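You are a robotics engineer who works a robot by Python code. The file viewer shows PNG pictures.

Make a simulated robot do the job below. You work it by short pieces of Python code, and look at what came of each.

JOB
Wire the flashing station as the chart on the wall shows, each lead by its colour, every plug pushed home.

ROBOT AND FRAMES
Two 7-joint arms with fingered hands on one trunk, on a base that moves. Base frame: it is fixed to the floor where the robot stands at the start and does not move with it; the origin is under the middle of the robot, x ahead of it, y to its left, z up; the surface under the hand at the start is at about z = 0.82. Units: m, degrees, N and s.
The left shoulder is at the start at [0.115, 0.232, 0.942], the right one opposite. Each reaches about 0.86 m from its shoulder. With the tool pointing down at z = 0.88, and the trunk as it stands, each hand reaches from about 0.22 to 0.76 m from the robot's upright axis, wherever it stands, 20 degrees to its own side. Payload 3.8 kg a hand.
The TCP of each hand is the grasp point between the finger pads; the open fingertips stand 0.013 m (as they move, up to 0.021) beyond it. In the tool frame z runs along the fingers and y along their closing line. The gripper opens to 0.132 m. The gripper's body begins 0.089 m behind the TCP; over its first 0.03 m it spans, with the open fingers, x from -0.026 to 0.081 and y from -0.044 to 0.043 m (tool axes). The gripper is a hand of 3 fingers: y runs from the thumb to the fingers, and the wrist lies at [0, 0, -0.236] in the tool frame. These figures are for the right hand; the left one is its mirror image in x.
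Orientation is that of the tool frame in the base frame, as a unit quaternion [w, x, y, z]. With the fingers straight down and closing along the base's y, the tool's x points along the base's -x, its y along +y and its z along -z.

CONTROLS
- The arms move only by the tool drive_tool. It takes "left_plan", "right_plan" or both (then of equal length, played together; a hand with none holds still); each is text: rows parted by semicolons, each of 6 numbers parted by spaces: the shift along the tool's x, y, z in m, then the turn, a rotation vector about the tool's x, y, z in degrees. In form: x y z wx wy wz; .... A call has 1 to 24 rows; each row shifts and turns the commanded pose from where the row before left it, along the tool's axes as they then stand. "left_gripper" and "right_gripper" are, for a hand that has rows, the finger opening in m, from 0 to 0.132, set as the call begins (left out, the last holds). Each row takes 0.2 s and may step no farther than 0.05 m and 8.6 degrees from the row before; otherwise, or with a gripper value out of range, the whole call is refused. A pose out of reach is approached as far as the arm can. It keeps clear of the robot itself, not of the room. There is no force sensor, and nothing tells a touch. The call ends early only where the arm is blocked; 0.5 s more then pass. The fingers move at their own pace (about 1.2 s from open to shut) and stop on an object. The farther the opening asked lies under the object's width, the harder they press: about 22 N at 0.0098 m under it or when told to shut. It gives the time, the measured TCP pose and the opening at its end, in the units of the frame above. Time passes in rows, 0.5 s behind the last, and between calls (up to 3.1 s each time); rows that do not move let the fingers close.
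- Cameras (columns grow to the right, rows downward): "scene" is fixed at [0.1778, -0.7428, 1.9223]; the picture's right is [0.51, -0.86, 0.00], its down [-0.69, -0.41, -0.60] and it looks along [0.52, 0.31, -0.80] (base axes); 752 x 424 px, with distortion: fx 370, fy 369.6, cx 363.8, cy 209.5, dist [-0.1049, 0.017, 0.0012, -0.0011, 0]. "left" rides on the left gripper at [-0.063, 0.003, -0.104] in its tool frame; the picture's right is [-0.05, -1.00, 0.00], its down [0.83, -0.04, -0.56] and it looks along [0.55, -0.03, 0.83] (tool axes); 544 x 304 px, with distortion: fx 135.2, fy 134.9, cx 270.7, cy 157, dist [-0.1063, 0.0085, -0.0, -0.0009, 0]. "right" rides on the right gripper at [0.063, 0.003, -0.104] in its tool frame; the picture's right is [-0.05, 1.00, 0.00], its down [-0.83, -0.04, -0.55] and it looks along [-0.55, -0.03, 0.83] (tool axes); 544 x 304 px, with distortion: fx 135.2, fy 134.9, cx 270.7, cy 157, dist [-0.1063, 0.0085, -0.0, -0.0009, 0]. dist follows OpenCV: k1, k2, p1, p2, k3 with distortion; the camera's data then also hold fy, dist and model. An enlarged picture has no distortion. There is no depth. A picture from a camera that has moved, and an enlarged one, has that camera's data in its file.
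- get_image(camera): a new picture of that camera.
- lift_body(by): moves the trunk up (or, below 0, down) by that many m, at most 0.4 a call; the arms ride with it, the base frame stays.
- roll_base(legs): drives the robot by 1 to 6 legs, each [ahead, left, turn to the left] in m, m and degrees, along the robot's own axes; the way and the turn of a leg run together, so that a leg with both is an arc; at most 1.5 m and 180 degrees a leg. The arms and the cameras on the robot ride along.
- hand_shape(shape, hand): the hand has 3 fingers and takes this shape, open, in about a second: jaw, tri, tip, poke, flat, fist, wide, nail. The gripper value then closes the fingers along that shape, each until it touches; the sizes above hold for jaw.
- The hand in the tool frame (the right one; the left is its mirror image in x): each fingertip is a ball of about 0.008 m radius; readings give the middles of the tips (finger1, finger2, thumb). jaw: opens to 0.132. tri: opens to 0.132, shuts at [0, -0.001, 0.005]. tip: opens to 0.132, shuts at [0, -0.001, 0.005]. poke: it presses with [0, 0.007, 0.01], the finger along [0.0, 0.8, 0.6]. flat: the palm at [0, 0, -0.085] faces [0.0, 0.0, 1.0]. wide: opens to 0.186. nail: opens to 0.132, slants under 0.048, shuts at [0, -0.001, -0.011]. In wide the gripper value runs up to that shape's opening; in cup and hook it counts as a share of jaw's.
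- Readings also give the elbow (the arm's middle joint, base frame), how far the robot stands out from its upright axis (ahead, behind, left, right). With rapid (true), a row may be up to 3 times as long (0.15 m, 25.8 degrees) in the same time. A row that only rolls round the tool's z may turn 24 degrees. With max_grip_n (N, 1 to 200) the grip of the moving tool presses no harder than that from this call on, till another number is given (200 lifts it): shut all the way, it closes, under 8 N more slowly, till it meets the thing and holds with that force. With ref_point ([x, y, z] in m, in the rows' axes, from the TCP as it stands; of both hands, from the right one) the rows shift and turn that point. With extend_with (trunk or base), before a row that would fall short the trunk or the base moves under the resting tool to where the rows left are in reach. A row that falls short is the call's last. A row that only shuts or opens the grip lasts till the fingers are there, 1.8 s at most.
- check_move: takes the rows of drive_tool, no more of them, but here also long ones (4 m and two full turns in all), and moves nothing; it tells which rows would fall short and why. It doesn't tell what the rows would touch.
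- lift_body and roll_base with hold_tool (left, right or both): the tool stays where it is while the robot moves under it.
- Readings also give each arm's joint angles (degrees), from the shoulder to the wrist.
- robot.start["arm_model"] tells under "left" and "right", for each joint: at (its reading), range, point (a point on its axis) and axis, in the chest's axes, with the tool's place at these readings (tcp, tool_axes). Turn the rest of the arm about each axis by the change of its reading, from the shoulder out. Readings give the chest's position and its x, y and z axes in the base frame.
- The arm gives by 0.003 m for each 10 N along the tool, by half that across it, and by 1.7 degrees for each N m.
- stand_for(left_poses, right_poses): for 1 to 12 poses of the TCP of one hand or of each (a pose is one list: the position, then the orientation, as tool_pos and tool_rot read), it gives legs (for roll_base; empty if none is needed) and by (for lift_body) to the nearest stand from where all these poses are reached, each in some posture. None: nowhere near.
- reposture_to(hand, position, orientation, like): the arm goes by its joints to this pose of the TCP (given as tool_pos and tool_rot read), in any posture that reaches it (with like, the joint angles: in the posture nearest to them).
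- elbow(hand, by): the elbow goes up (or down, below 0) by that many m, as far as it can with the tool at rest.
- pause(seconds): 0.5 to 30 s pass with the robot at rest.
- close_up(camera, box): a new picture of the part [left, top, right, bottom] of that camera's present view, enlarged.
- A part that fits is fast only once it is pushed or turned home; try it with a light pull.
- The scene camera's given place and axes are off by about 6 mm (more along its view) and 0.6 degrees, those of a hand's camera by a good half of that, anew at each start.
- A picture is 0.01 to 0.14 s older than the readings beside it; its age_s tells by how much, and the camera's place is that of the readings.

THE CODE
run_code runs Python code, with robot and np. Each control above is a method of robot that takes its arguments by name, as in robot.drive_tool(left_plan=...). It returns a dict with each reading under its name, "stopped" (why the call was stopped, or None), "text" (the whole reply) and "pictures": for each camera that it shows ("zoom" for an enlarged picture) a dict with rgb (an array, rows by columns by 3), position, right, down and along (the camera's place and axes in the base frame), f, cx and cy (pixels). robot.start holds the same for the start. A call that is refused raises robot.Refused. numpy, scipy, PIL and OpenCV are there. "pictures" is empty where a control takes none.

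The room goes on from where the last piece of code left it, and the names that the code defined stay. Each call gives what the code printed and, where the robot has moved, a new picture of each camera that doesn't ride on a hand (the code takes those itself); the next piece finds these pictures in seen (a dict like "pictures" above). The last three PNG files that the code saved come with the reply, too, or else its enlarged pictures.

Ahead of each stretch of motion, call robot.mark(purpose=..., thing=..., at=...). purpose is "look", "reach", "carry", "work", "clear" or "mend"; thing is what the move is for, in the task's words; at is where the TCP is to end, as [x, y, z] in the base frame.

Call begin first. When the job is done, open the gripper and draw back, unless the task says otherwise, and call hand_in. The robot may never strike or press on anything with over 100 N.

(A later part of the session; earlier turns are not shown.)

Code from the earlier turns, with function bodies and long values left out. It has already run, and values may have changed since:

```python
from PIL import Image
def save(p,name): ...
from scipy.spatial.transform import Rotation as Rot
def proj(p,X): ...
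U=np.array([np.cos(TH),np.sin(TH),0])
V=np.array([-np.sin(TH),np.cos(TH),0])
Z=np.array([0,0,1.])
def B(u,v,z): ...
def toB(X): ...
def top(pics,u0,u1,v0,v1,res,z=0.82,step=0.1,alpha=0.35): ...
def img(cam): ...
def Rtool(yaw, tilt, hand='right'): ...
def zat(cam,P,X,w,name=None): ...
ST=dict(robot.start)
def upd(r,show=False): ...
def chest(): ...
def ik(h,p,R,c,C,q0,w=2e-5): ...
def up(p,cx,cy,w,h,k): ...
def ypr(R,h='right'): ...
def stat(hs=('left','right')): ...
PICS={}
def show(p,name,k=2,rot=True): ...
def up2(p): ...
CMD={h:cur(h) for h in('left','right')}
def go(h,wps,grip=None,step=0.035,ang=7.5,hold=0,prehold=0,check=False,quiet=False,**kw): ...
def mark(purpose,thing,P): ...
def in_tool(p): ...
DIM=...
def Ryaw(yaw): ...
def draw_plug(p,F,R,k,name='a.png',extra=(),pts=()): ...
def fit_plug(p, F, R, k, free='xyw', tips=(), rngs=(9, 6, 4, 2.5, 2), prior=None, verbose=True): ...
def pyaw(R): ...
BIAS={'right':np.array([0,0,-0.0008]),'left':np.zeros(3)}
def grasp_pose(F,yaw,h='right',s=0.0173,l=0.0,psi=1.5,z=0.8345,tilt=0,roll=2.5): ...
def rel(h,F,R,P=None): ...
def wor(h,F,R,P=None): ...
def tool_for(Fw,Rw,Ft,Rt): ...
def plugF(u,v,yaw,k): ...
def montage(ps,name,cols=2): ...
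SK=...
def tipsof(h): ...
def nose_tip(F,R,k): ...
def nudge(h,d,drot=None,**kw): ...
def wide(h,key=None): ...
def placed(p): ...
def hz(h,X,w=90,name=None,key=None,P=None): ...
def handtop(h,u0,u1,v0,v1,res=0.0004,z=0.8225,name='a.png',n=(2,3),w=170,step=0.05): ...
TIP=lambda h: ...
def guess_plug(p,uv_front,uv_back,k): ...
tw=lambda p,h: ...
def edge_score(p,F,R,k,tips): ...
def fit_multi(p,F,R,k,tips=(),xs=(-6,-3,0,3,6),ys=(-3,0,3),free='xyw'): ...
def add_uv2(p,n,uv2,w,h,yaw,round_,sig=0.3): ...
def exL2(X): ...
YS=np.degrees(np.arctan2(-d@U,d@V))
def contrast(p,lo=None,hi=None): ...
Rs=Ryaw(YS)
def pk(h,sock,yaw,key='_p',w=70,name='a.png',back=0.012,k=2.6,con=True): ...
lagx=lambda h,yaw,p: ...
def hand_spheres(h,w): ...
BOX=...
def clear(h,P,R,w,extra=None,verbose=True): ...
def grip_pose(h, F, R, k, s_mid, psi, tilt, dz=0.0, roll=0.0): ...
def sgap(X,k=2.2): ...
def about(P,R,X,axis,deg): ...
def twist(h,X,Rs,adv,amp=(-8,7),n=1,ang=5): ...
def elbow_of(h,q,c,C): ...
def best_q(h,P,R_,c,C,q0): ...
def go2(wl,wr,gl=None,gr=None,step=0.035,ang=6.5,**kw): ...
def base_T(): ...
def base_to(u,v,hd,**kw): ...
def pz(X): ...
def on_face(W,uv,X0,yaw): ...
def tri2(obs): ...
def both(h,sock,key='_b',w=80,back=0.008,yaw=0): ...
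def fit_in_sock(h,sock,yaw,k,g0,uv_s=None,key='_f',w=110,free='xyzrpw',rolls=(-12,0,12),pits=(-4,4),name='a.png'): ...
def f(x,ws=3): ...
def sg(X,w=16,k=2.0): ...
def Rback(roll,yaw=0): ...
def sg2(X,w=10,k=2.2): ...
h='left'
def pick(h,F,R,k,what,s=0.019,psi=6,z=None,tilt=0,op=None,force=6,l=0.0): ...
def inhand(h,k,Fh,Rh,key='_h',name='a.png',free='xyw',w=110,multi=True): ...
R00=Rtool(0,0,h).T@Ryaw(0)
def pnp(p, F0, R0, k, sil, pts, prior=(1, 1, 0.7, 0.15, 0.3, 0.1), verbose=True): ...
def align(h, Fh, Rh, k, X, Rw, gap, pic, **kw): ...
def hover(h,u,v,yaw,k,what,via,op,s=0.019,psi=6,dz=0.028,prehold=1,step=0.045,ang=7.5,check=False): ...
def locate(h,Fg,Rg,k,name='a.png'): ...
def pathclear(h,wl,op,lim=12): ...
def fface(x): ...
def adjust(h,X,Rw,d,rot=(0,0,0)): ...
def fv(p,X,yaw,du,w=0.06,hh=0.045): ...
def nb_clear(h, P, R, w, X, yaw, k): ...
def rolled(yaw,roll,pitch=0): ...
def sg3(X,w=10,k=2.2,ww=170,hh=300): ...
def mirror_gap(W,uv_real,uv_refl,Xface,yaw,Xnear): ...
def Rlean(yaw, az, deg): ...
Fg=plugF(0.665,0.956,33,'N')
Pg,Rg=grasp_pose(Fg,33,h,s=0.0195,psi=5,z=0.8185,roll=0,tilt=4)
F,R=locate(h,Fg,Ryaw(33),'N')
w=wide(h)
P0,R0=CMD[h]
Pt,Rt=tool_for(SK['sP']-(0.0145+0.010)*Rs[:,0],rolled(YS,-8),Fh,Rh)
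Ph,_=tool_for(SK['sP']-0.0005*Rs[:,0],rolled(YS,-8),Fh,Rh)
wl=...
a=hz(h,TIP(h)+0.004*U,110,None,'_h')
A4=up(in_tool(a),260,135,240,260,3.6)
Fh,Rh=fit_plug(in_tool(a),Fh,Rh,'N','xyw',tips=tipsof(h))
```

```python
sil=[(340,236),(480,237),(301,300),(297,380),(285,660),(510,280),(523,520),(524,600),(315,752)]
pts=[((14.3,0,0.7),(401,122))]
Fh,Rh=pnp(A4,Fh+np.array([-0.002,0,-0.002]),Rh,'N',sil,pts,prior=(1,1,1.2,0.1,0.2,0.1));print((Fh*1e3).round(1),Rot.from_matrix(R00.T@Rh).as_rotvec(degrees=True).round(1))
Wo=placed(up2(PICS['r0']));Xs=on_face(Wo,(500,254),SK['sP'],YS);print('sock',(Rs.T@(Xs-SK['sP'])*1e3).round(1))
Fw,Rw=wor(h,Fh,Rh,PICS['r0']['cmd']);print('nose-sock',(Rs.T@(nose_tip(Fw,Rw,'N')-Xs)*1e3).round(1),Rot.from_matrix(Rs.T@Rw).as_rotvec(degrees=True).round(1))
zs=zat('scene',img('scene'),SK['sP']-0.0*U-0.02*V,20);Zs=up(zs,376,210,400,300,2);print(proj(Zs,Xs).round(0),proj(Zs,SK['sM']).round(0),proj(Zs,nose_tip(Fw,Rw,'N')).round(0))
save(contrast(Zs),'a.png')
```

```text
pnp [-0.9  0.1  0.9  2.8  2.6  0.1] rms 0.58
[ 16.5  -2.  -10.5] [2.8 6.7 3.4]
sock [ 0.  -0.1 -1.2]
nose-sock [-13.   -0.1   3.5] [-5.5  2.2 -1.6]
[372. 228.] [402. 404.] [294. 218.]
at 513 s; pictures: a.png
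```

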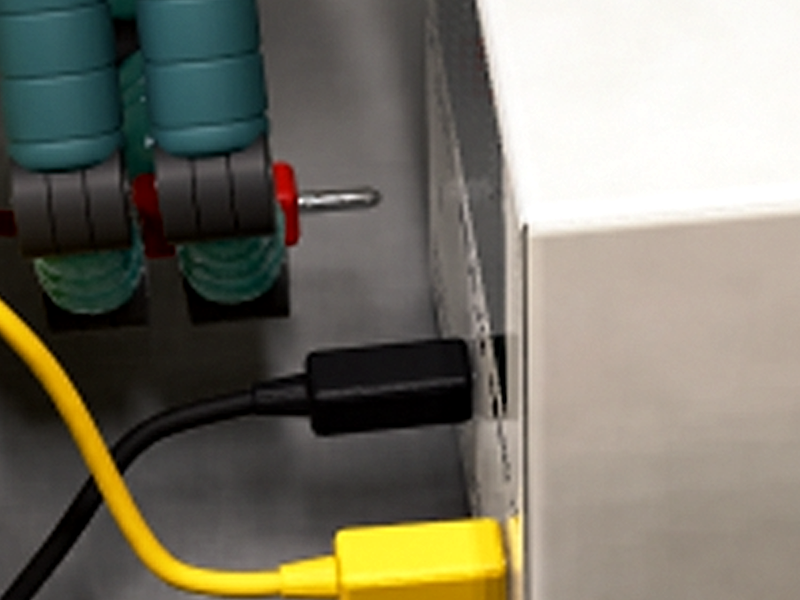

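```python
Fh=Fh+np.array([2.4,0,1.8])*1e-3
PICS['rref']=PICS['r0']
align(h,Fh,Rh,'N',Xs,rolled(YS-0.5,-5.5,1),0.0015,PICS['r0'])
SK['sP']=Xs
a=both(h,'sP',w=80,back=0.008,yaw=YS)
```

```text
move [ 9.2  0.2 -2.3] [ 0.  -1.2  1.1] {'supply': (np.float64(0.7), [12.0, 13.0, -11.0]), 'meter': (np.float64(13.7), [-74.0, -12.0, -96.0])}
left [0.89   0.8374 0.8511] [-10.67   5.88  -8.22] w 0.0057 q [102, 88, -84, 72, 113, -77, -105]
   off cmd mm [ 2.8  0.3 -0.4] deg [-0.35  0.04  0.08]
lag -1.3 [0.9 0.3 0.8] [[-11.4, 9.8, -10.5], [12.4, 10.9, -10.6], [0.7, -11.8, -12.0]]
at 519 s; pictures: scene, a.png
```

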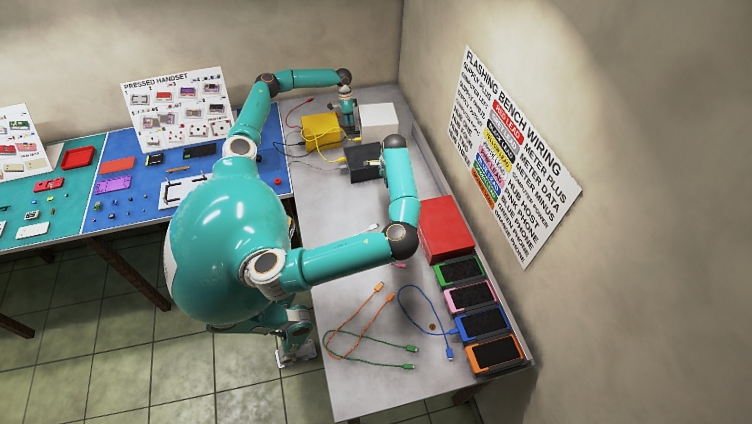

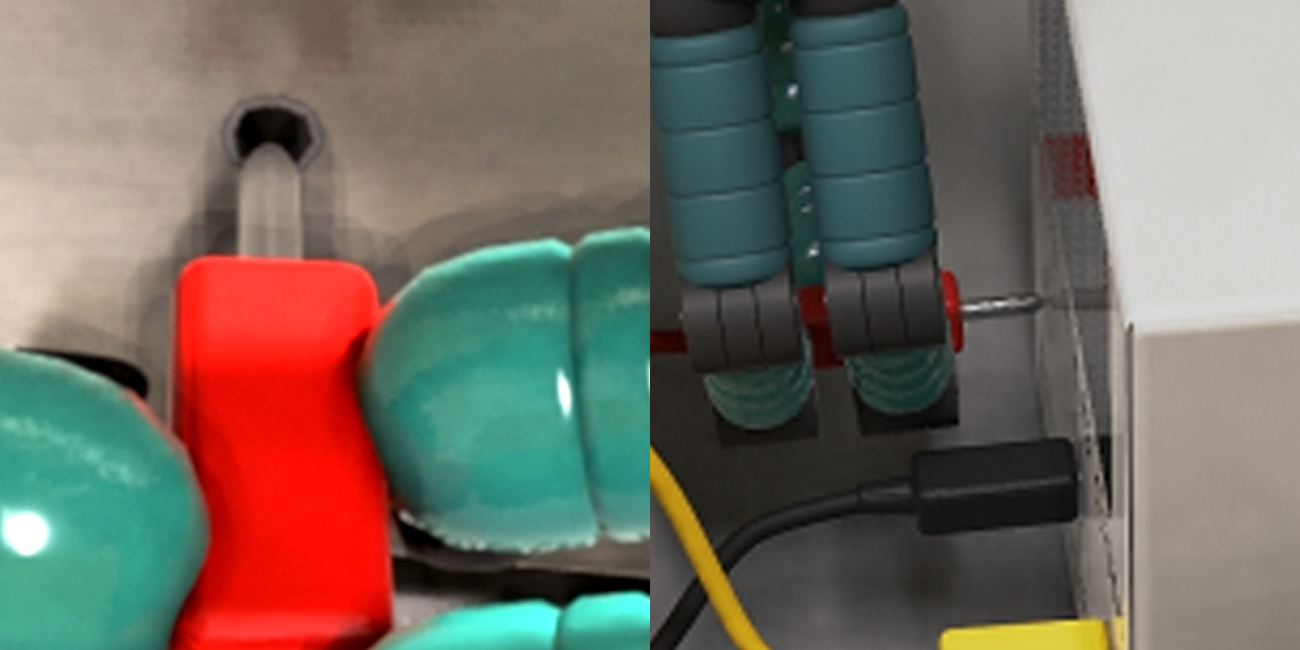

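```python
mark('work','push red plug into SUPPLY PLUS',CMD[h][0]+0.016*U)
P0,R0=CMD[h];d=0.0003*Z-0.0002*V
go(h,[(P0+d+0.001*Rs[:,0],R0),(P0+d+0.0065*Rs[:,0],R0)],step=0.003,quiet=True)
a=both(h,'sP',w=80,back=0.008,yaw=YS)
```

```text
lag 0.6 [-0.3  0.1  1.1] [[-11.4, 9.8, -10.5], [12.3, 11.2, -10.9], [0.7, -11.8, -12.0]]
at 523 s; pictures: scene, a.png
```

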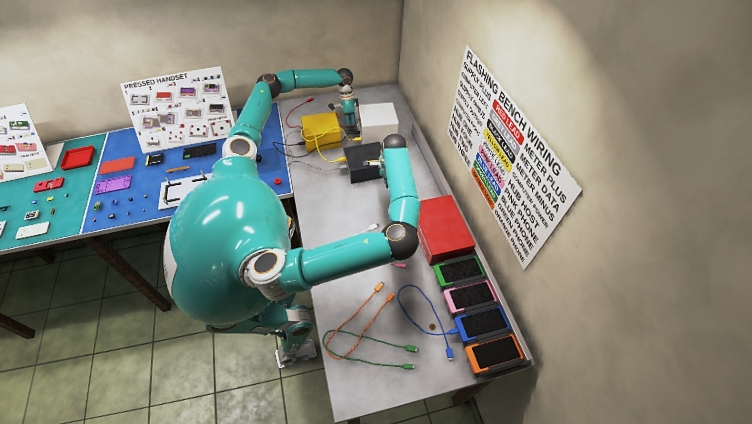

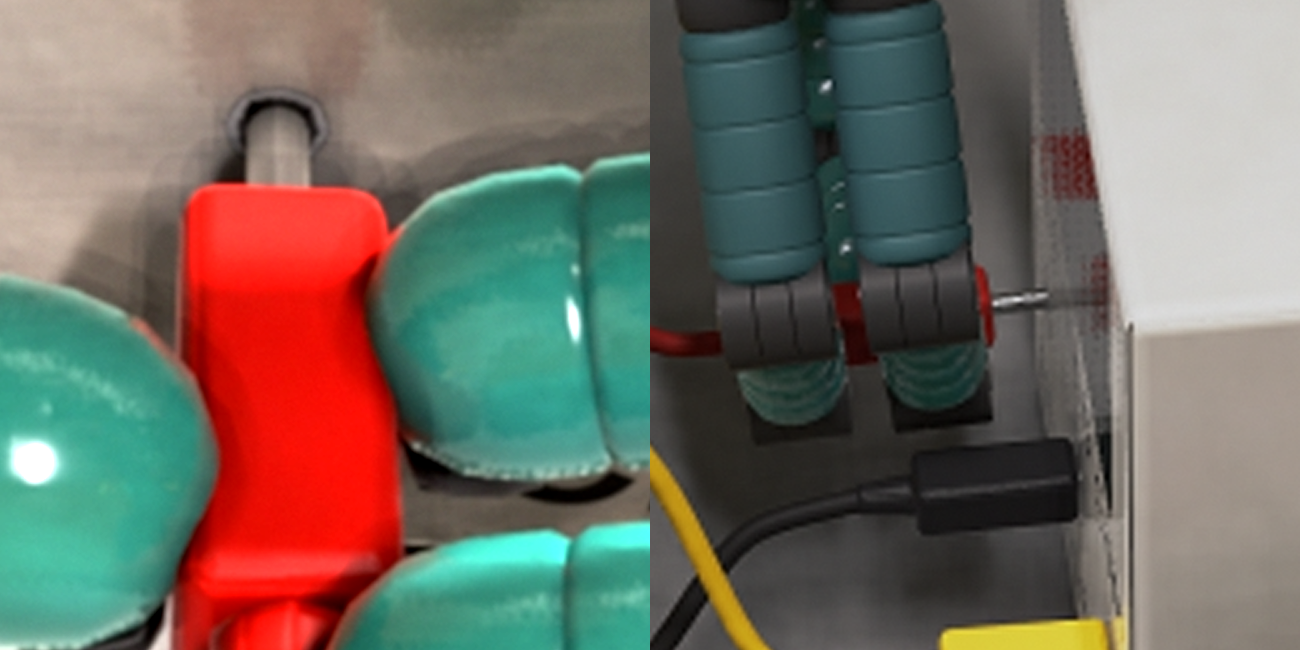

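```python
go(h,[(CMD[h][0]+0.010*Rs[:,0],CMD[h][1])],grip=0.0,max_grip_n=22,prehold=1,step=0.0034,quiet=True)
a=both(h,'sP',w=80,back=0.008,yaw=YS)
```

```text
lag 5.2 [-5.2  1.4  0.2] [[-11.8, 8.1, -12.0], [12.5, 9.7, -11.3], [0.7, -11.8, -12.0]]
at 529 s; pictures: scene, a.png
```

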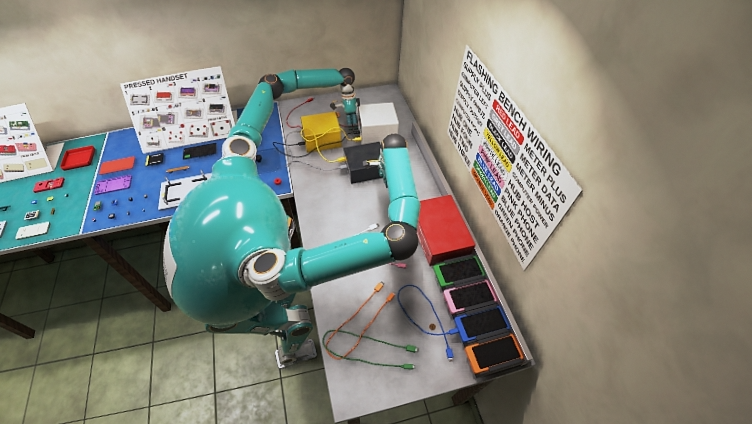

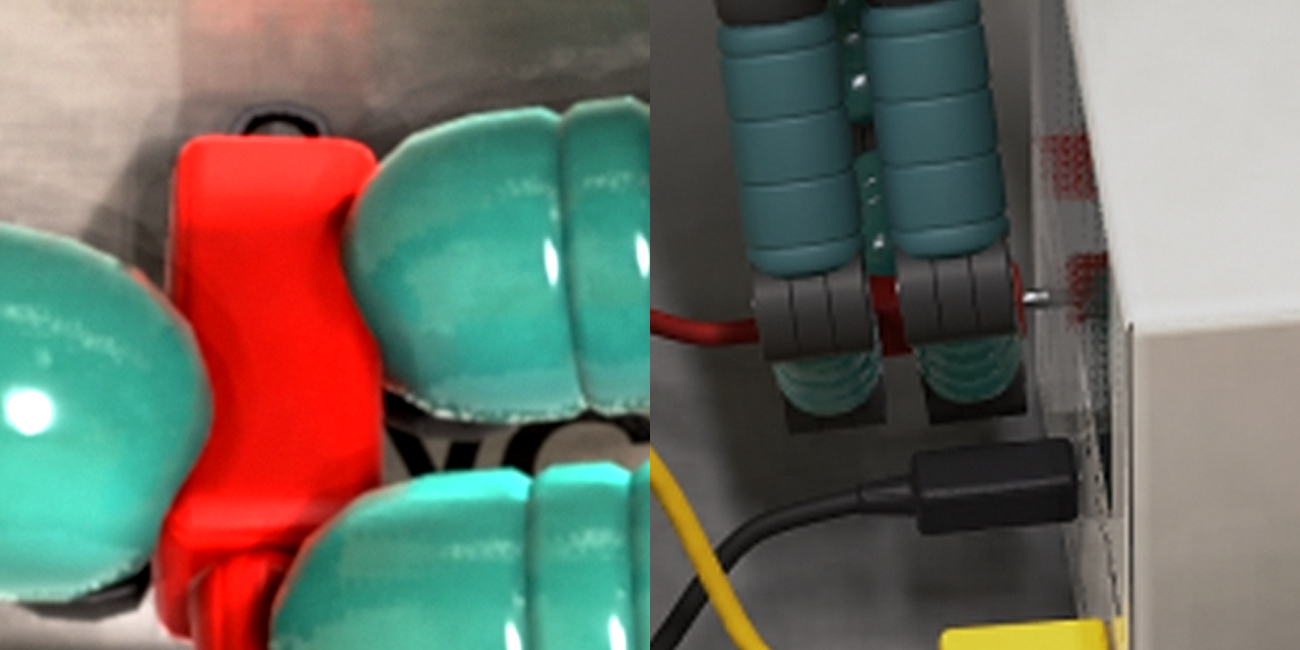

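```python
P0,R0=CMD[h];Xa=SK['sP']-BIAS[h]
def Tw(P,R,X,Rw,roll,yaw=0):
    P,R=about(P,R,X,Rw[:,0],roll);return about(P,R,X,Z,yaw)
go(h,[Tw(P0+0.0015*Rs[:,0],R0,Xa,Rs,-7,0.7),Tw(P0+0.003*Rs[:,0],R0,Xa,Rs,0,1.2)],ang=7.6,quiet=True)
a=both(h,'sP',w=80,back=0.008,yaw=YS)
```

```text
lag 3.9 [-4.   1.7  0.8] [[-11.8, 8.1, -12.0], [12.5, 9.7, -11.3], [0.7, -11.8, -12.0]]
at 535 s; pictures: scene, a.png
```

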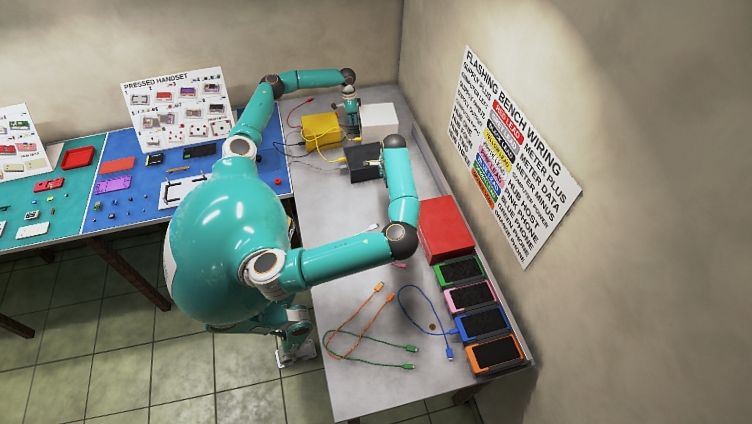

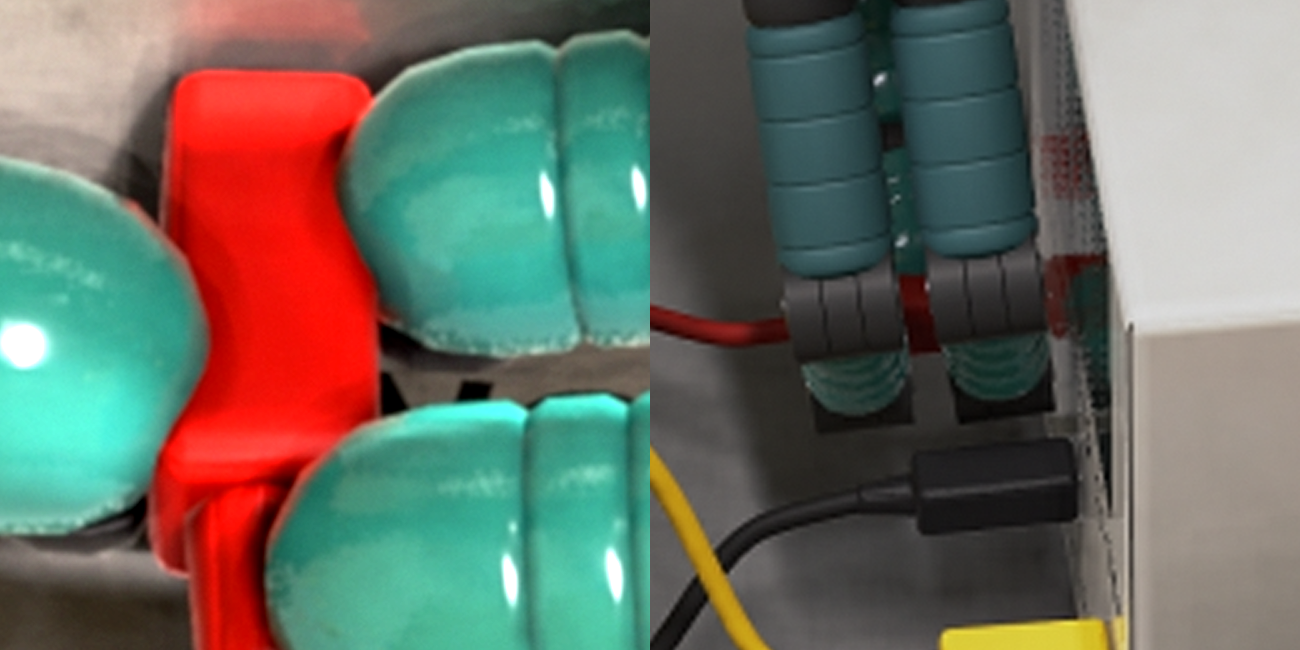

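```python
Xv=SK['sP']+0.012*Z
b=hz(h,Xv,150,None,'c5')
mark('work','light pull on red plug',CMD[h][0]-0.007*U)
nudge(h,-0.007*Rs[:,0],step=0.004,quiet=True)
b2=hz(h,Xv,150,None,'c6');print(round(lagx(h,YS,b2)*1e3,1))
montage([fv(PICS['rref'],Xv,YS,0),fv(b,Xv,YS,5),fv(b2,Xv,YS,-1.5),sg3(SK['sP']+0.012*U-0.02*V,10,1.6,300,280)],'b.png',2)
S=img('scene');t=[S]+[zat('scene',S,B(u,1.02,0.82),75) for u in(0.62,0.78)]
Image.fromarray(top(t,0.5,0.9,0.82,1.2,0.0006,z=0.826,step=0.05,alpha=0.18)).save('a.png')
```

```text
-3.0
at 544 s; pictures: scene, b.png, a.png
```

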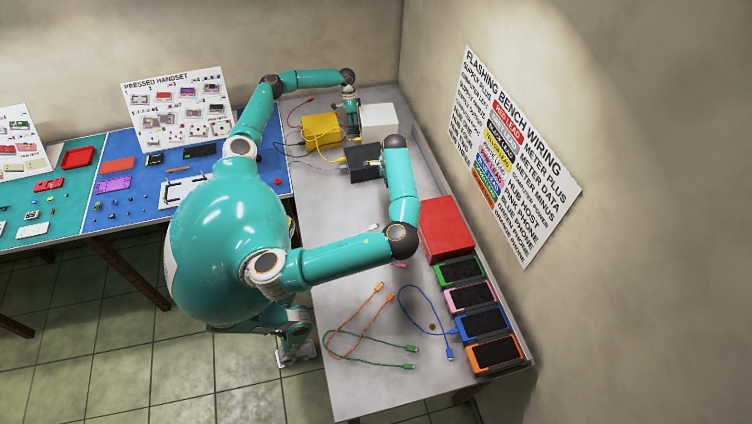

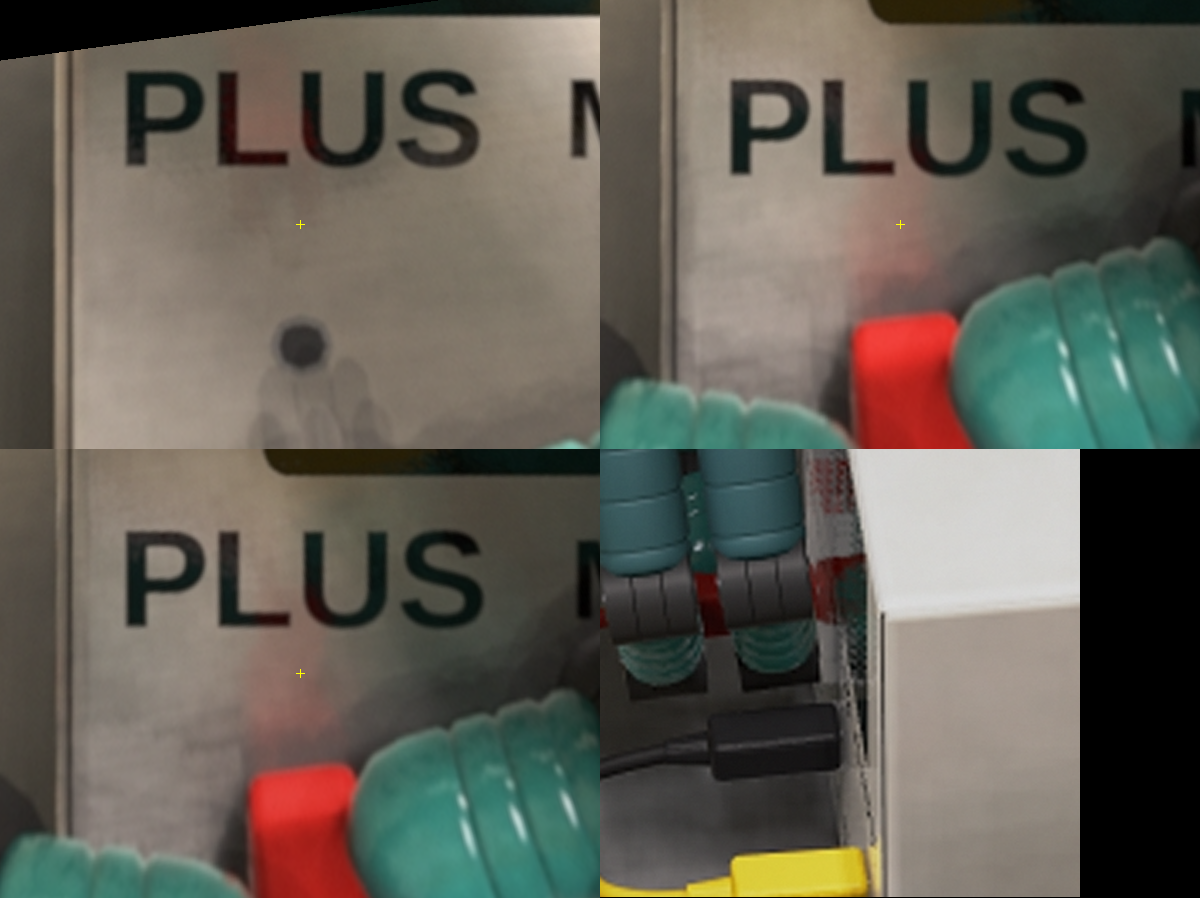

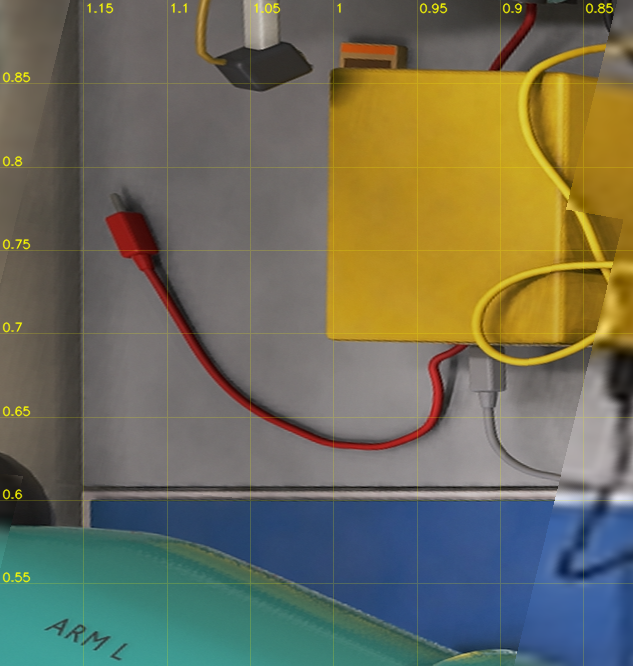

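```python
P0,R0=CMD[h]
Ph=B(0.683,1.078,0.848);Rp=Rtool(30,0,h)
wl=[(P0+0.008*Z-0.002*U+0.001*V,R0),(P0+0.04*Z-0.007*U+0.006*V,R0),(P0+0.095*Z-0.02*U+0.03*V,Rtool(-6,4,h)),(B(0.75,1.0,0.93),Rtool(18,0,h)),(Ph+0.02*Z+0.01*U-0.01*V,Rp),(Ph,Rp)]
clear(h,Ph-0.03*Z,Rp,0.018);pathclear(h,wl[2:],0.02,8)
mark('clear','red first plug',wl[2][0])
go(h,wl[:3],grip=0.018,prehold=1,step=0.045,ang=8.3,quiet=True)
im0=sg3(SK['sM']+0.012*U,16,2.0,300,400)
mark('reach','red lead (cord behind second plug)',Ph-0.03*Z)
go(h,wl[3:],step=0.045,ang=8.3)
ps=handtop(h,0.6,0.8,0.98,1.17,res=0.0003,z=0.8225,name='a.png',n=(2,2))
save(im0,'b.png')
```

```text
{'wallL': (np.float64(18.0), [0.0, -54.0, -49.0])}
left [0.683  1.0756 0.8453] [29.76  0.14 -0.21] w 0.0177 q [86, 102, -88, 49, 120, -77, -106]
   off cmd mm [ 0.  -2.4 -2.7] deg [-0.11 -0.23 -0.24]
at 554 s; pictures: scene, a.png, b.png
```

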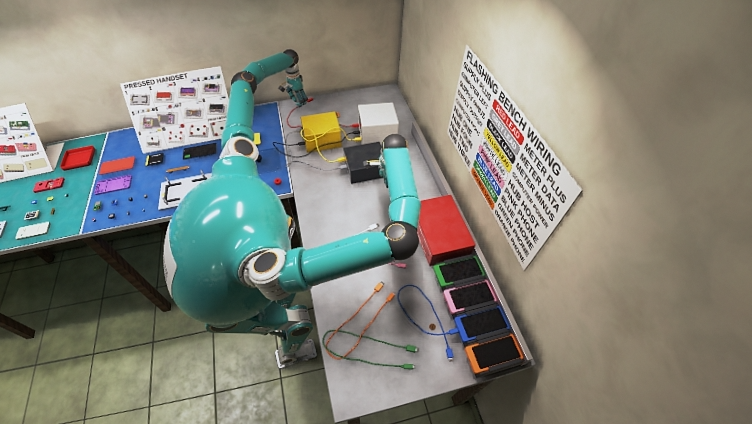

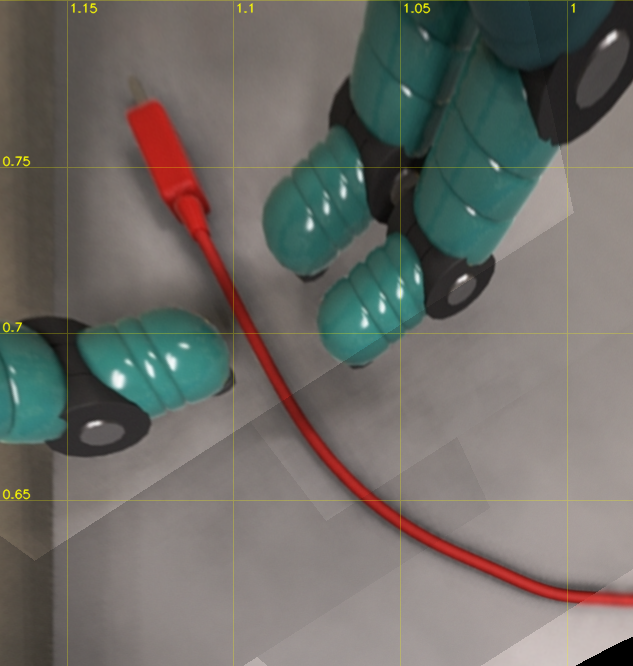

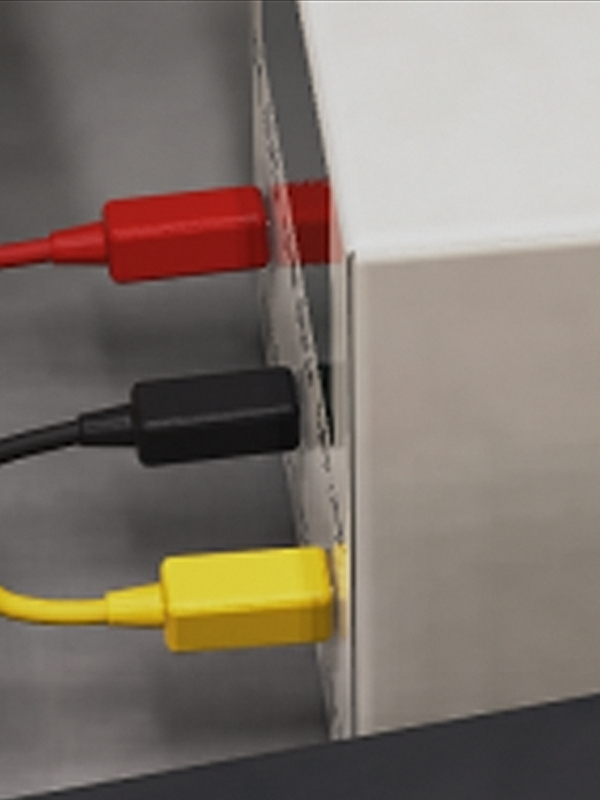

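```python
Pp=B(0.684,1.086,0.8195)-np.r_[BIAS[h][:2],0];Rp=Rtool(29,0,h)
go(h,[(Pp+0.012*Z,Rp),(Pp,Rp)],step=0.025)
go(h,[],grip=0.0,hold=1,max_grip_n=14,quiet=True)
Pe=B(0.652,1.012,0.8235)
mark('carry','red lead (draw second plug into reach)',Pe)
go(h,[(Pp+0.008*Z,Rp),(B(0.668,1.05,0.834),Rtool(22,0,h)),(Pe+0.006*Z,Rtool(14,0,h)),(Pe,Rtool(14,0,h))],step=0.025,quiet=True)
w=wide(h);show(w,'b.png',rot=False)
```

```text
left [0.6833 1.087  0.8176] [28.95  0.16 -0.32] w 0.0177 q [82, 98, -88, 43, 124, -75, -110]
   off cmd mm [ 0.3  0.8 -1.9] deg [-0.2  -0.3  -0.05]
at 561 s; pictures: scene, b.png
```

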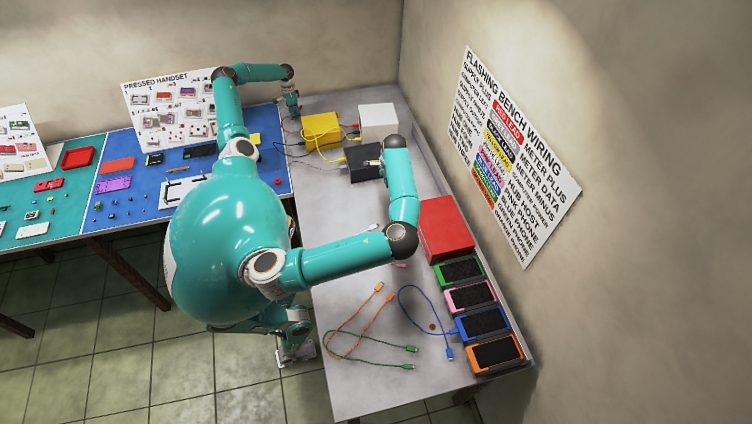

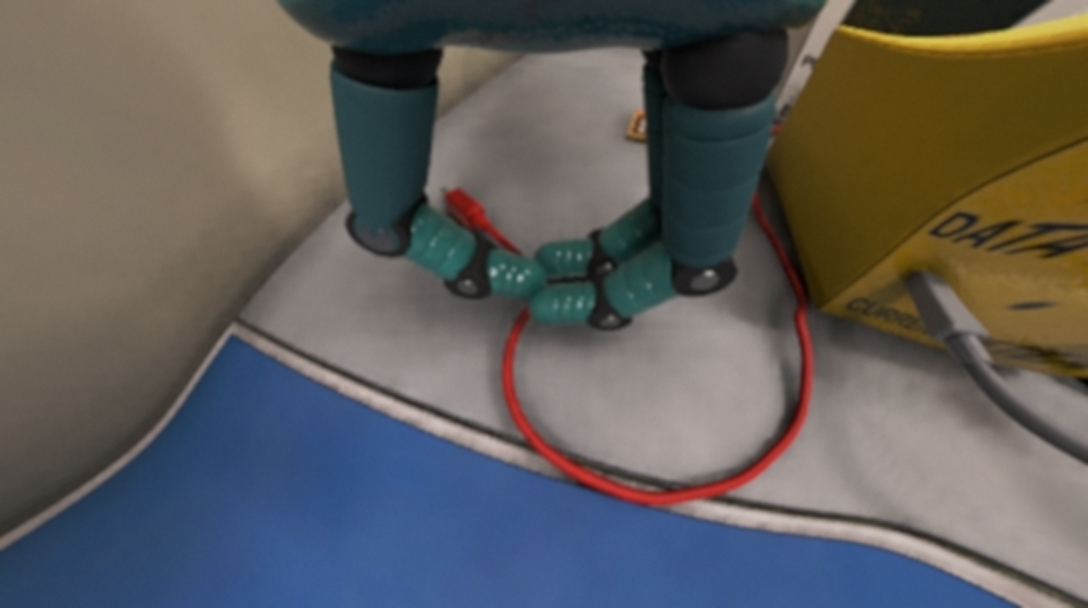

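```python
P0,R0=CMD[h]
mark('reach','red lead, second plug',B(0.70,1.056,0.8185))
go(h,[(P0+0.022*Z,R0),(B(0.688,1.045,0.856),Rtool(32,0,h))],grip=0.019,prehold=2,step=0.03,quiet=True)
ps=handtop(h,0.6,0.8,0.96,1.16,res=0.0003,z=0.8256,name='a.png',n=(2,2))
```

```text
at 568 s; pictures: scene, a.png
```

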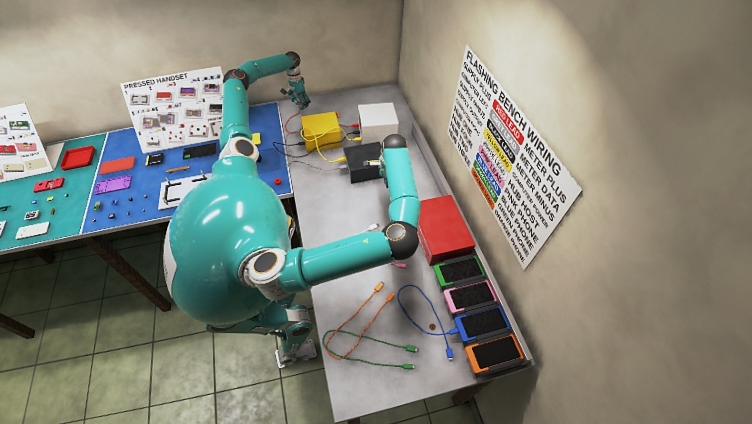

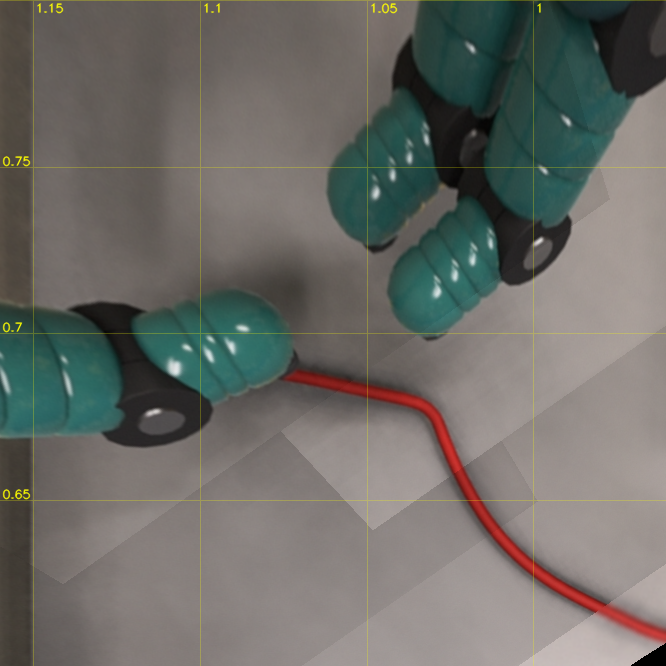

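```python
S=img('scene');zs=zat('scene',S,B(0.70,1.09,0.83),40,'b.png')
Image.fromarray(top([zs],0.62,0.78,1.0,1.17,0.0003,z=0.826,step=0.05,alpha=0.18)).save('a.png')
```

```text
at 571 s; pictures: b.png, a.png
```

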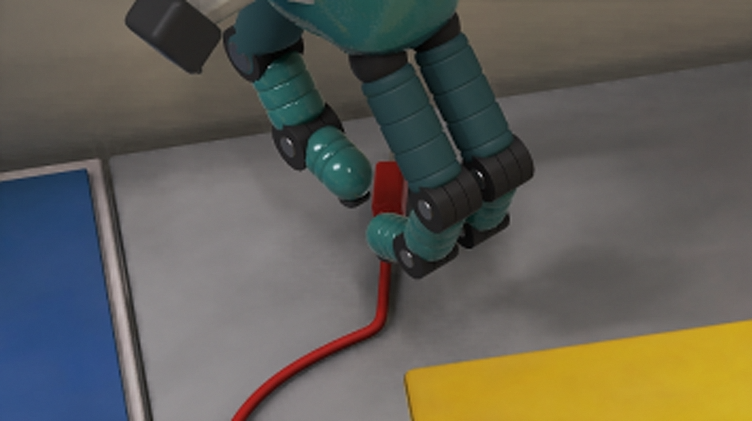

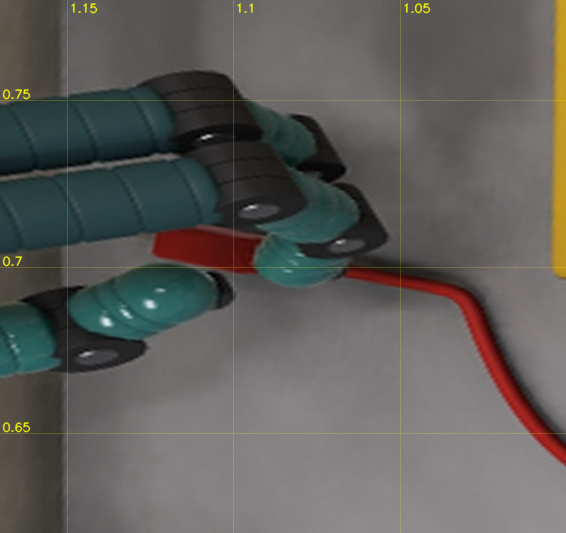

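```python
Fg=plugF(0.693,1.103,78,'N');Pg,Rg=grasp_pose(Fg,78,h,s=0.0145,psi=0,z=0.8345,roll=0,tilt=1)
go(h,[(Pg+0.04*Z,Rg),(Pg,Rg)],check=True)
print(ik(h,Pg,Rg,*chest(),np.array(ST[h+'_joint angles'])))
go(h,[(Pg+0.04*Z,Rg)],ang=8.3,quiet=True)
upd(robot.hand_shape(shape='jaw',hand=h))
go(h,[(Pg+0.022*Z,Rg)],grip=0.02,step=0.005)
print(ST[h+'_fingertips'])
F,R=locate(h,Fg,Ryaw(78),'N')
```

```text
9 every row is in reach
left fingertips at the last pose, as now bent (base frame): [[1.271, 0.256, 0.843], [1.291, 0.269, 0.843], [1.262, 0.293, 0.844]]
(array([ 82.65342293,  94.75437306, -83.69648789,  33.83728482,
       119.75703662, -79.66389873, -63.72957108]), np.float64(1.3352956761380005e-05))
left [0.6943 1.1011 0.8553] [77.91  0.85 -0.37] w 0.0729 q [85, 95, -83, 33, 118, -82, -64]
   off cmd mm [ 1.6 -0.6 -1.2] deg [-0.22 -0.33 -0.09]
[[-0.0112, 0.0391, 0.0056], [0.0119, 0.0367, 0.0039], [0.0, -0.0485, 0.0057]]
score 5.0 fit {'x': np.float64(0.01), 'y': np.float64(0.03), 'w': np.float64(0.05)} n 80 rms 0.41
[0.6953 1.1137 0.8256] 78.9
at 579 s; pictures: scene, a.png
```

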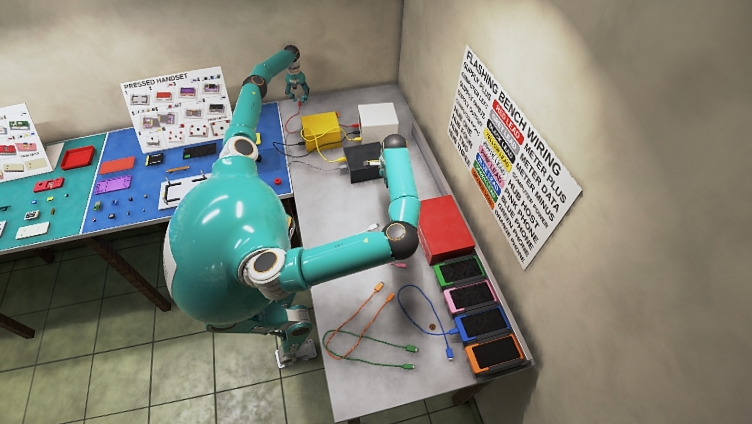

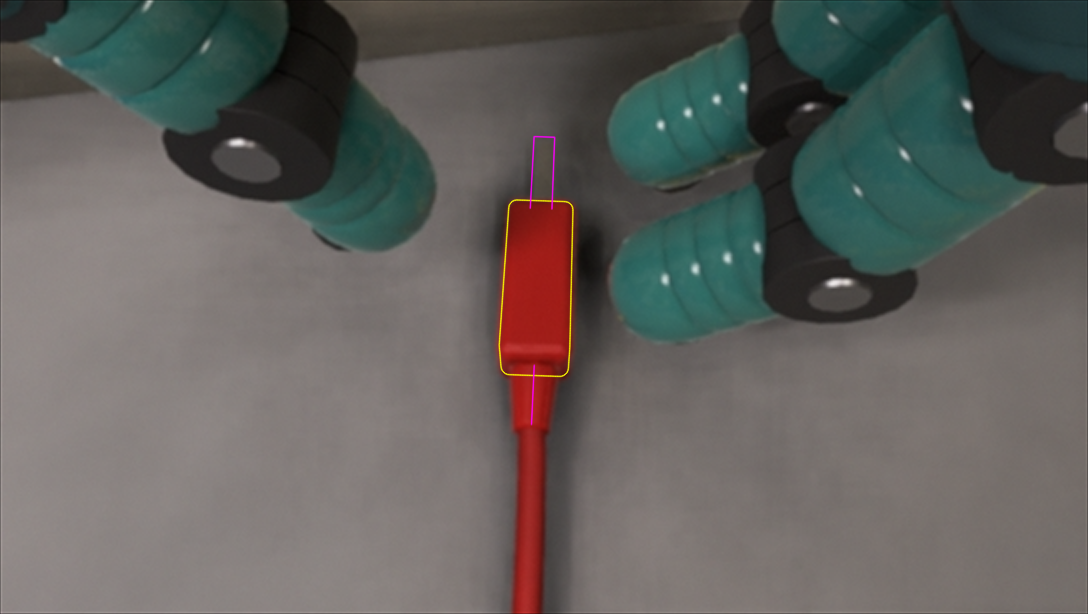

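```python
import inspect
print(stat())
print(toB(F), R)
```

```text
left [0.6943 1.1011 0.8553] [77.91  0.85 -0.37] w 0.0729 q [85, 95, -83, 33, 118, -82, -64]
right [0.9196 0.4192 0.9799] [-4.01  0.09 22.13] w 0.0002 q [126, 47, -78, 91, 107, -70, -5]
None
[0.69528041 1.11372919 0.8256    ] [[ 0.83483141 -0.55050569  0.        ]
 [ 0.55050569  0.83483141  0.        ]
 [ 0.          0.          1.        ]]
at 579 s; pictures: none, as the robot has not moved
```

```python
print(DIM);print(BIAS);print({k:np.round(toB(v),4) for k,v in SK.items()});print(BOX)
```

```text
{'C': {'L': np.float64(0.02609710945251108), 'W': np.float64(0.01249436900429102), 'H': 0.008, 'l': 0.0065, 'w': 0.0083, 'h': 0.0026}, 'A': {'L': 0.0259, 'W': 0.0163, 'H': 0.009, 'l': 0.009, 'w': 0.012, 'h': 0.0034}, 'N': {'L': 0.026, 'W': 0.0102, 'H': 0.0102, 'l': 0.0145, 'w': 0.0035, 'h': 0.0035}, 'D': {'L': 0.0259, 'W': 0.0115, 'H': 0.0115, 'l': 0.009, 'w': 0.0055, 'h': 0.0055}}
{'right': array([ 0.    ,  0.    , -0.0008]), 'left': array([ 0.00062832, -0.00083379, -0.0015    ])}
{'or': array([ 0.9965, -0.2036,  0.8592]), 'bl': array([ 0.9966, -0.1137,  0.8592]), 'pk': array([ 0.9966, -0.0239,  0.8592]), 'gr': array([0.9967, 0.066 , 0.8592]), 'h4': array([0.9966, 0.1484, 0.8593]), 'h3': array([0.9966, 0.1903, 0.8593]), 'grA': array([ 0.8547, -0.1208,  0.8255]), 'grC': array([ 0.8316, -0.1672,  0.825 ]), 'blA': array([ 0.9583, -0.1626,  0.8256]), 'blC2': array([ 0.9082, -0.1568,  0.8249]), 'cR': array([0.8195, 0.5637, 0.8612]), 'cL': array([0.8192, 0.6057, 0.8612]), 'cP': array([0.8188, 0.6466, 0.8601]), 'h2': array([0.9966, 0.232 , 0.859 ]), 'h1': array([0.9966, 0.274 , 0.859 ]), 'hH': array([0.9966, 0.316 , 0.859 ]), 'whA': array([0.856 , 0.3225, 0.829 ]), 'whC': array([0.8731, 0.2661, 0.8285]), 'sM':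 array([0.9169, 0.7904, 0.8611]), 'sP': array([0.9223, 0.835 , 0.8599]), 'sO': array([0.9116, 0.7462, 0.8607]), 'mP': array([0.6753, 0.8215, 0.8611]), 'mM': array([0.6756, 0.7795, 0.8611]), 'mD': array([0.675 , 0.8635, 0.8611])}
{'supply': (array([ 1.20641686, -0.09998065,  0.        ]), -6.7, 0.15, 0.141, 0.9465), 'meter': (array([1.06362959, 0.0925451 , 0.        ]), -0.8, 0.152, 0.131, 0.914), 'computer': (array([ 1.00584114, -0.15938263,  0.        ]), 0.5, 0.15, 0.131, 0.9), 'hub': (array([ 0.86400028, -0.54821445,  0.        ]), 0, 0.15, 0.215, 0.899), 'phones': (array([ 0.64931189, -0.75918814,  0.        ]), 0, 0.15, 0.38, 0.868), 'rail': (array([ 1.02002079, -0.60996524,  0.        ]), 0, 0.1, 1.0, 0.88), 'wallL': (array([0.89512931, 0.87964113, 0.        ]), 0, 1.3, 0.2, 2.0)}
at 579 s; pictures: none, as the robot has not moved
```

```python
sc=img('scene');save(sc,'a.png')
zz=zat('scene',sc,B(0.70,0.97,0.85),150,'b.png')
print(h,toB(F),pyaw(R))
```

```text
left [0.69528041 1.11372919 0.8256    ] 78.90171253921056
at 582 s; pictures: a.png, b.png
```

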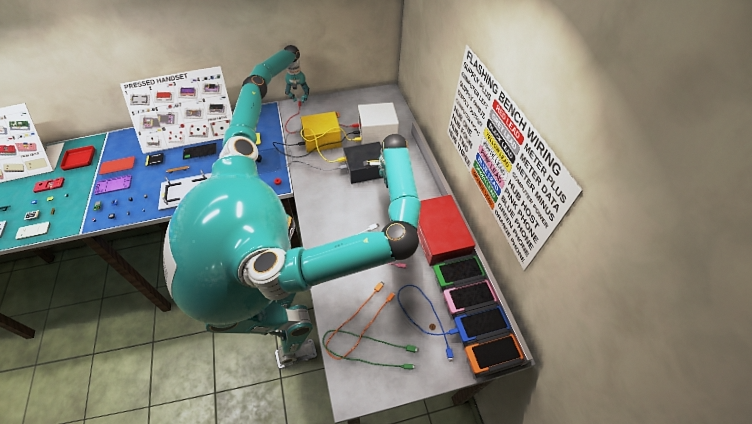

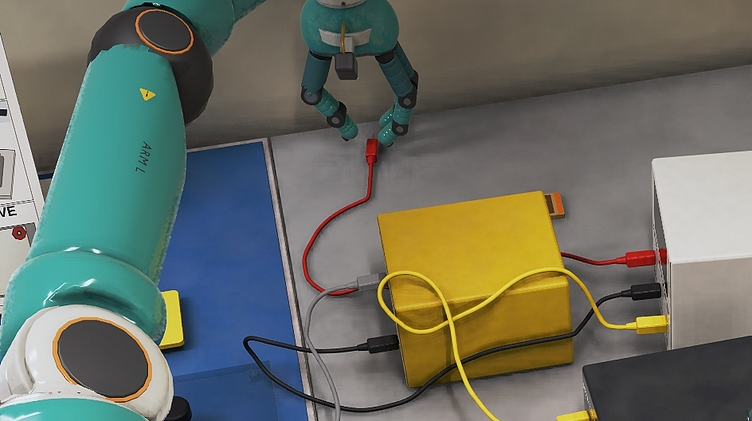

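```python
h='left'
pick(h,F,R,'N','red lead, second plug',s=0.0145,psi=0,z=0.834,tilt=1,force=10,op=0.024)
stat([h])
Fh,Rh=rel(h,F,R)
print((Fh*1e3).round(1))
a=hz(h,TIP(h),110,None,'_h');show(a,'a.png')
zz=zat('scene',img('scene'),F,30,'b.png')
```

```text
{}
left [0.6915 1.0995 0.8345] [ 7.911e+01  9.400e-01 -5.000e-02] w 0.0235 q [82, 95, -83, 34, 120, -80, -62]
   off cmd mm [ 0.1 -0.2  0.5] deg [-0.06 -0.03  0.2 ]
[[-12.2, 12.4, 5.4], [11.5, 12.5, 4.7], [-0.2, -16.4, 3.7]]
left [0.6905 1.1    0.8346] [79.11  0.86  0.46] w 0.0107 q [82, 95, -83, 34, 119, -80, -62]
[14.4 -0.   7.2]
at 588 s; pictures: scene, a.png, b.png
```

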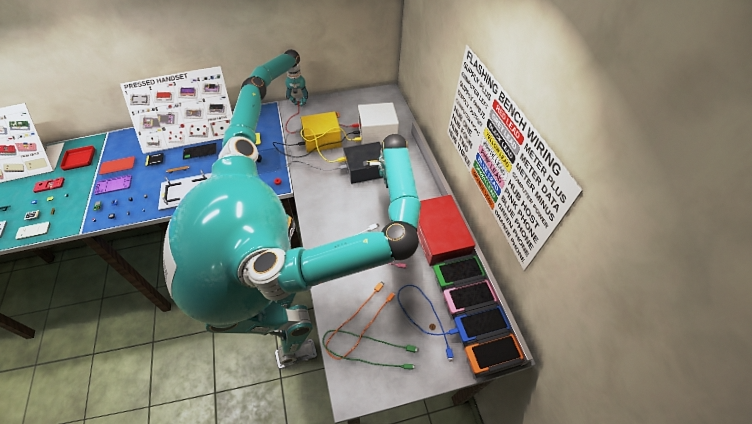

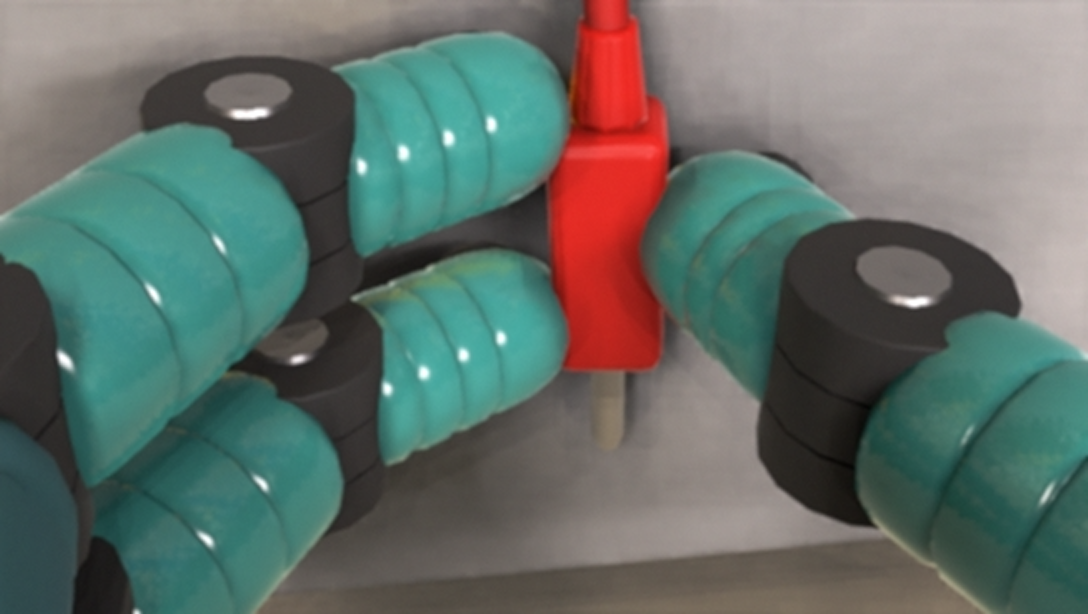

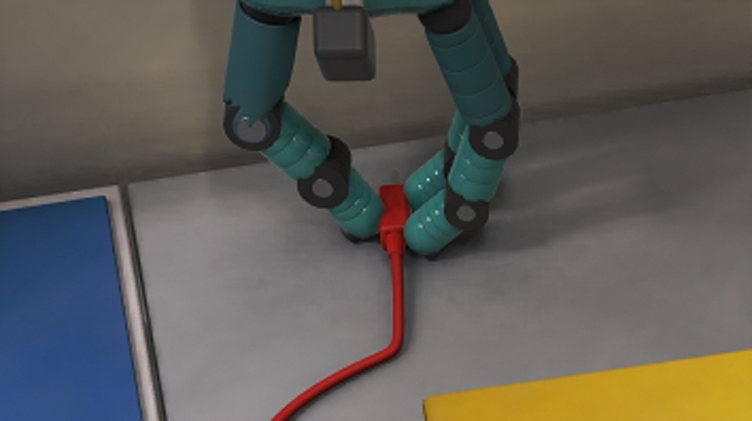

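```python
P0,R0=CMD[h]
mark('carry','red lead, second plug to METER PLUS',B(0.645,0.823,0.868))
go(h,[(P0+0.016*Z,R0)],step=0.008,quiet=True)
go(h,[(B(0.675,1.07,0.885),Rtool(70,1,h))],step=0.025)
print(ST[h+'_gripper_width'])
Fh,Rh=inhand(h,'N',np.array([0.0144,-0.002,0.0072]),Rh)
zz=zat('scene',img('scene'),B(0.66,0.97,0.86),110,'b.png')
```

```text
left [0.675  1.0681 0.8834] [70.1   1.14 -0.13] w 0.0073 q [84, 108, -80, 57, 116, -80, -61]
   off cmd mm [-0.  -1.9 -1.6] deg [ 0.09 -0.17  0.1 ]
0.0073
score 5.0 fit {'x': np.float64(0.0), 'y': np.float64(0.01), 'w': np.float64(0.02)} n 42 rms 0.47
in hand [14.6 -3.   7.2] rpw [0.  1.  3.7] [[-12.0, 11.1, 5.0], [11.4, 9.2, 5.5], [-0.1, -13.2, 4.1]]
at 594 s; pictures: scene, a.png, b.png
```

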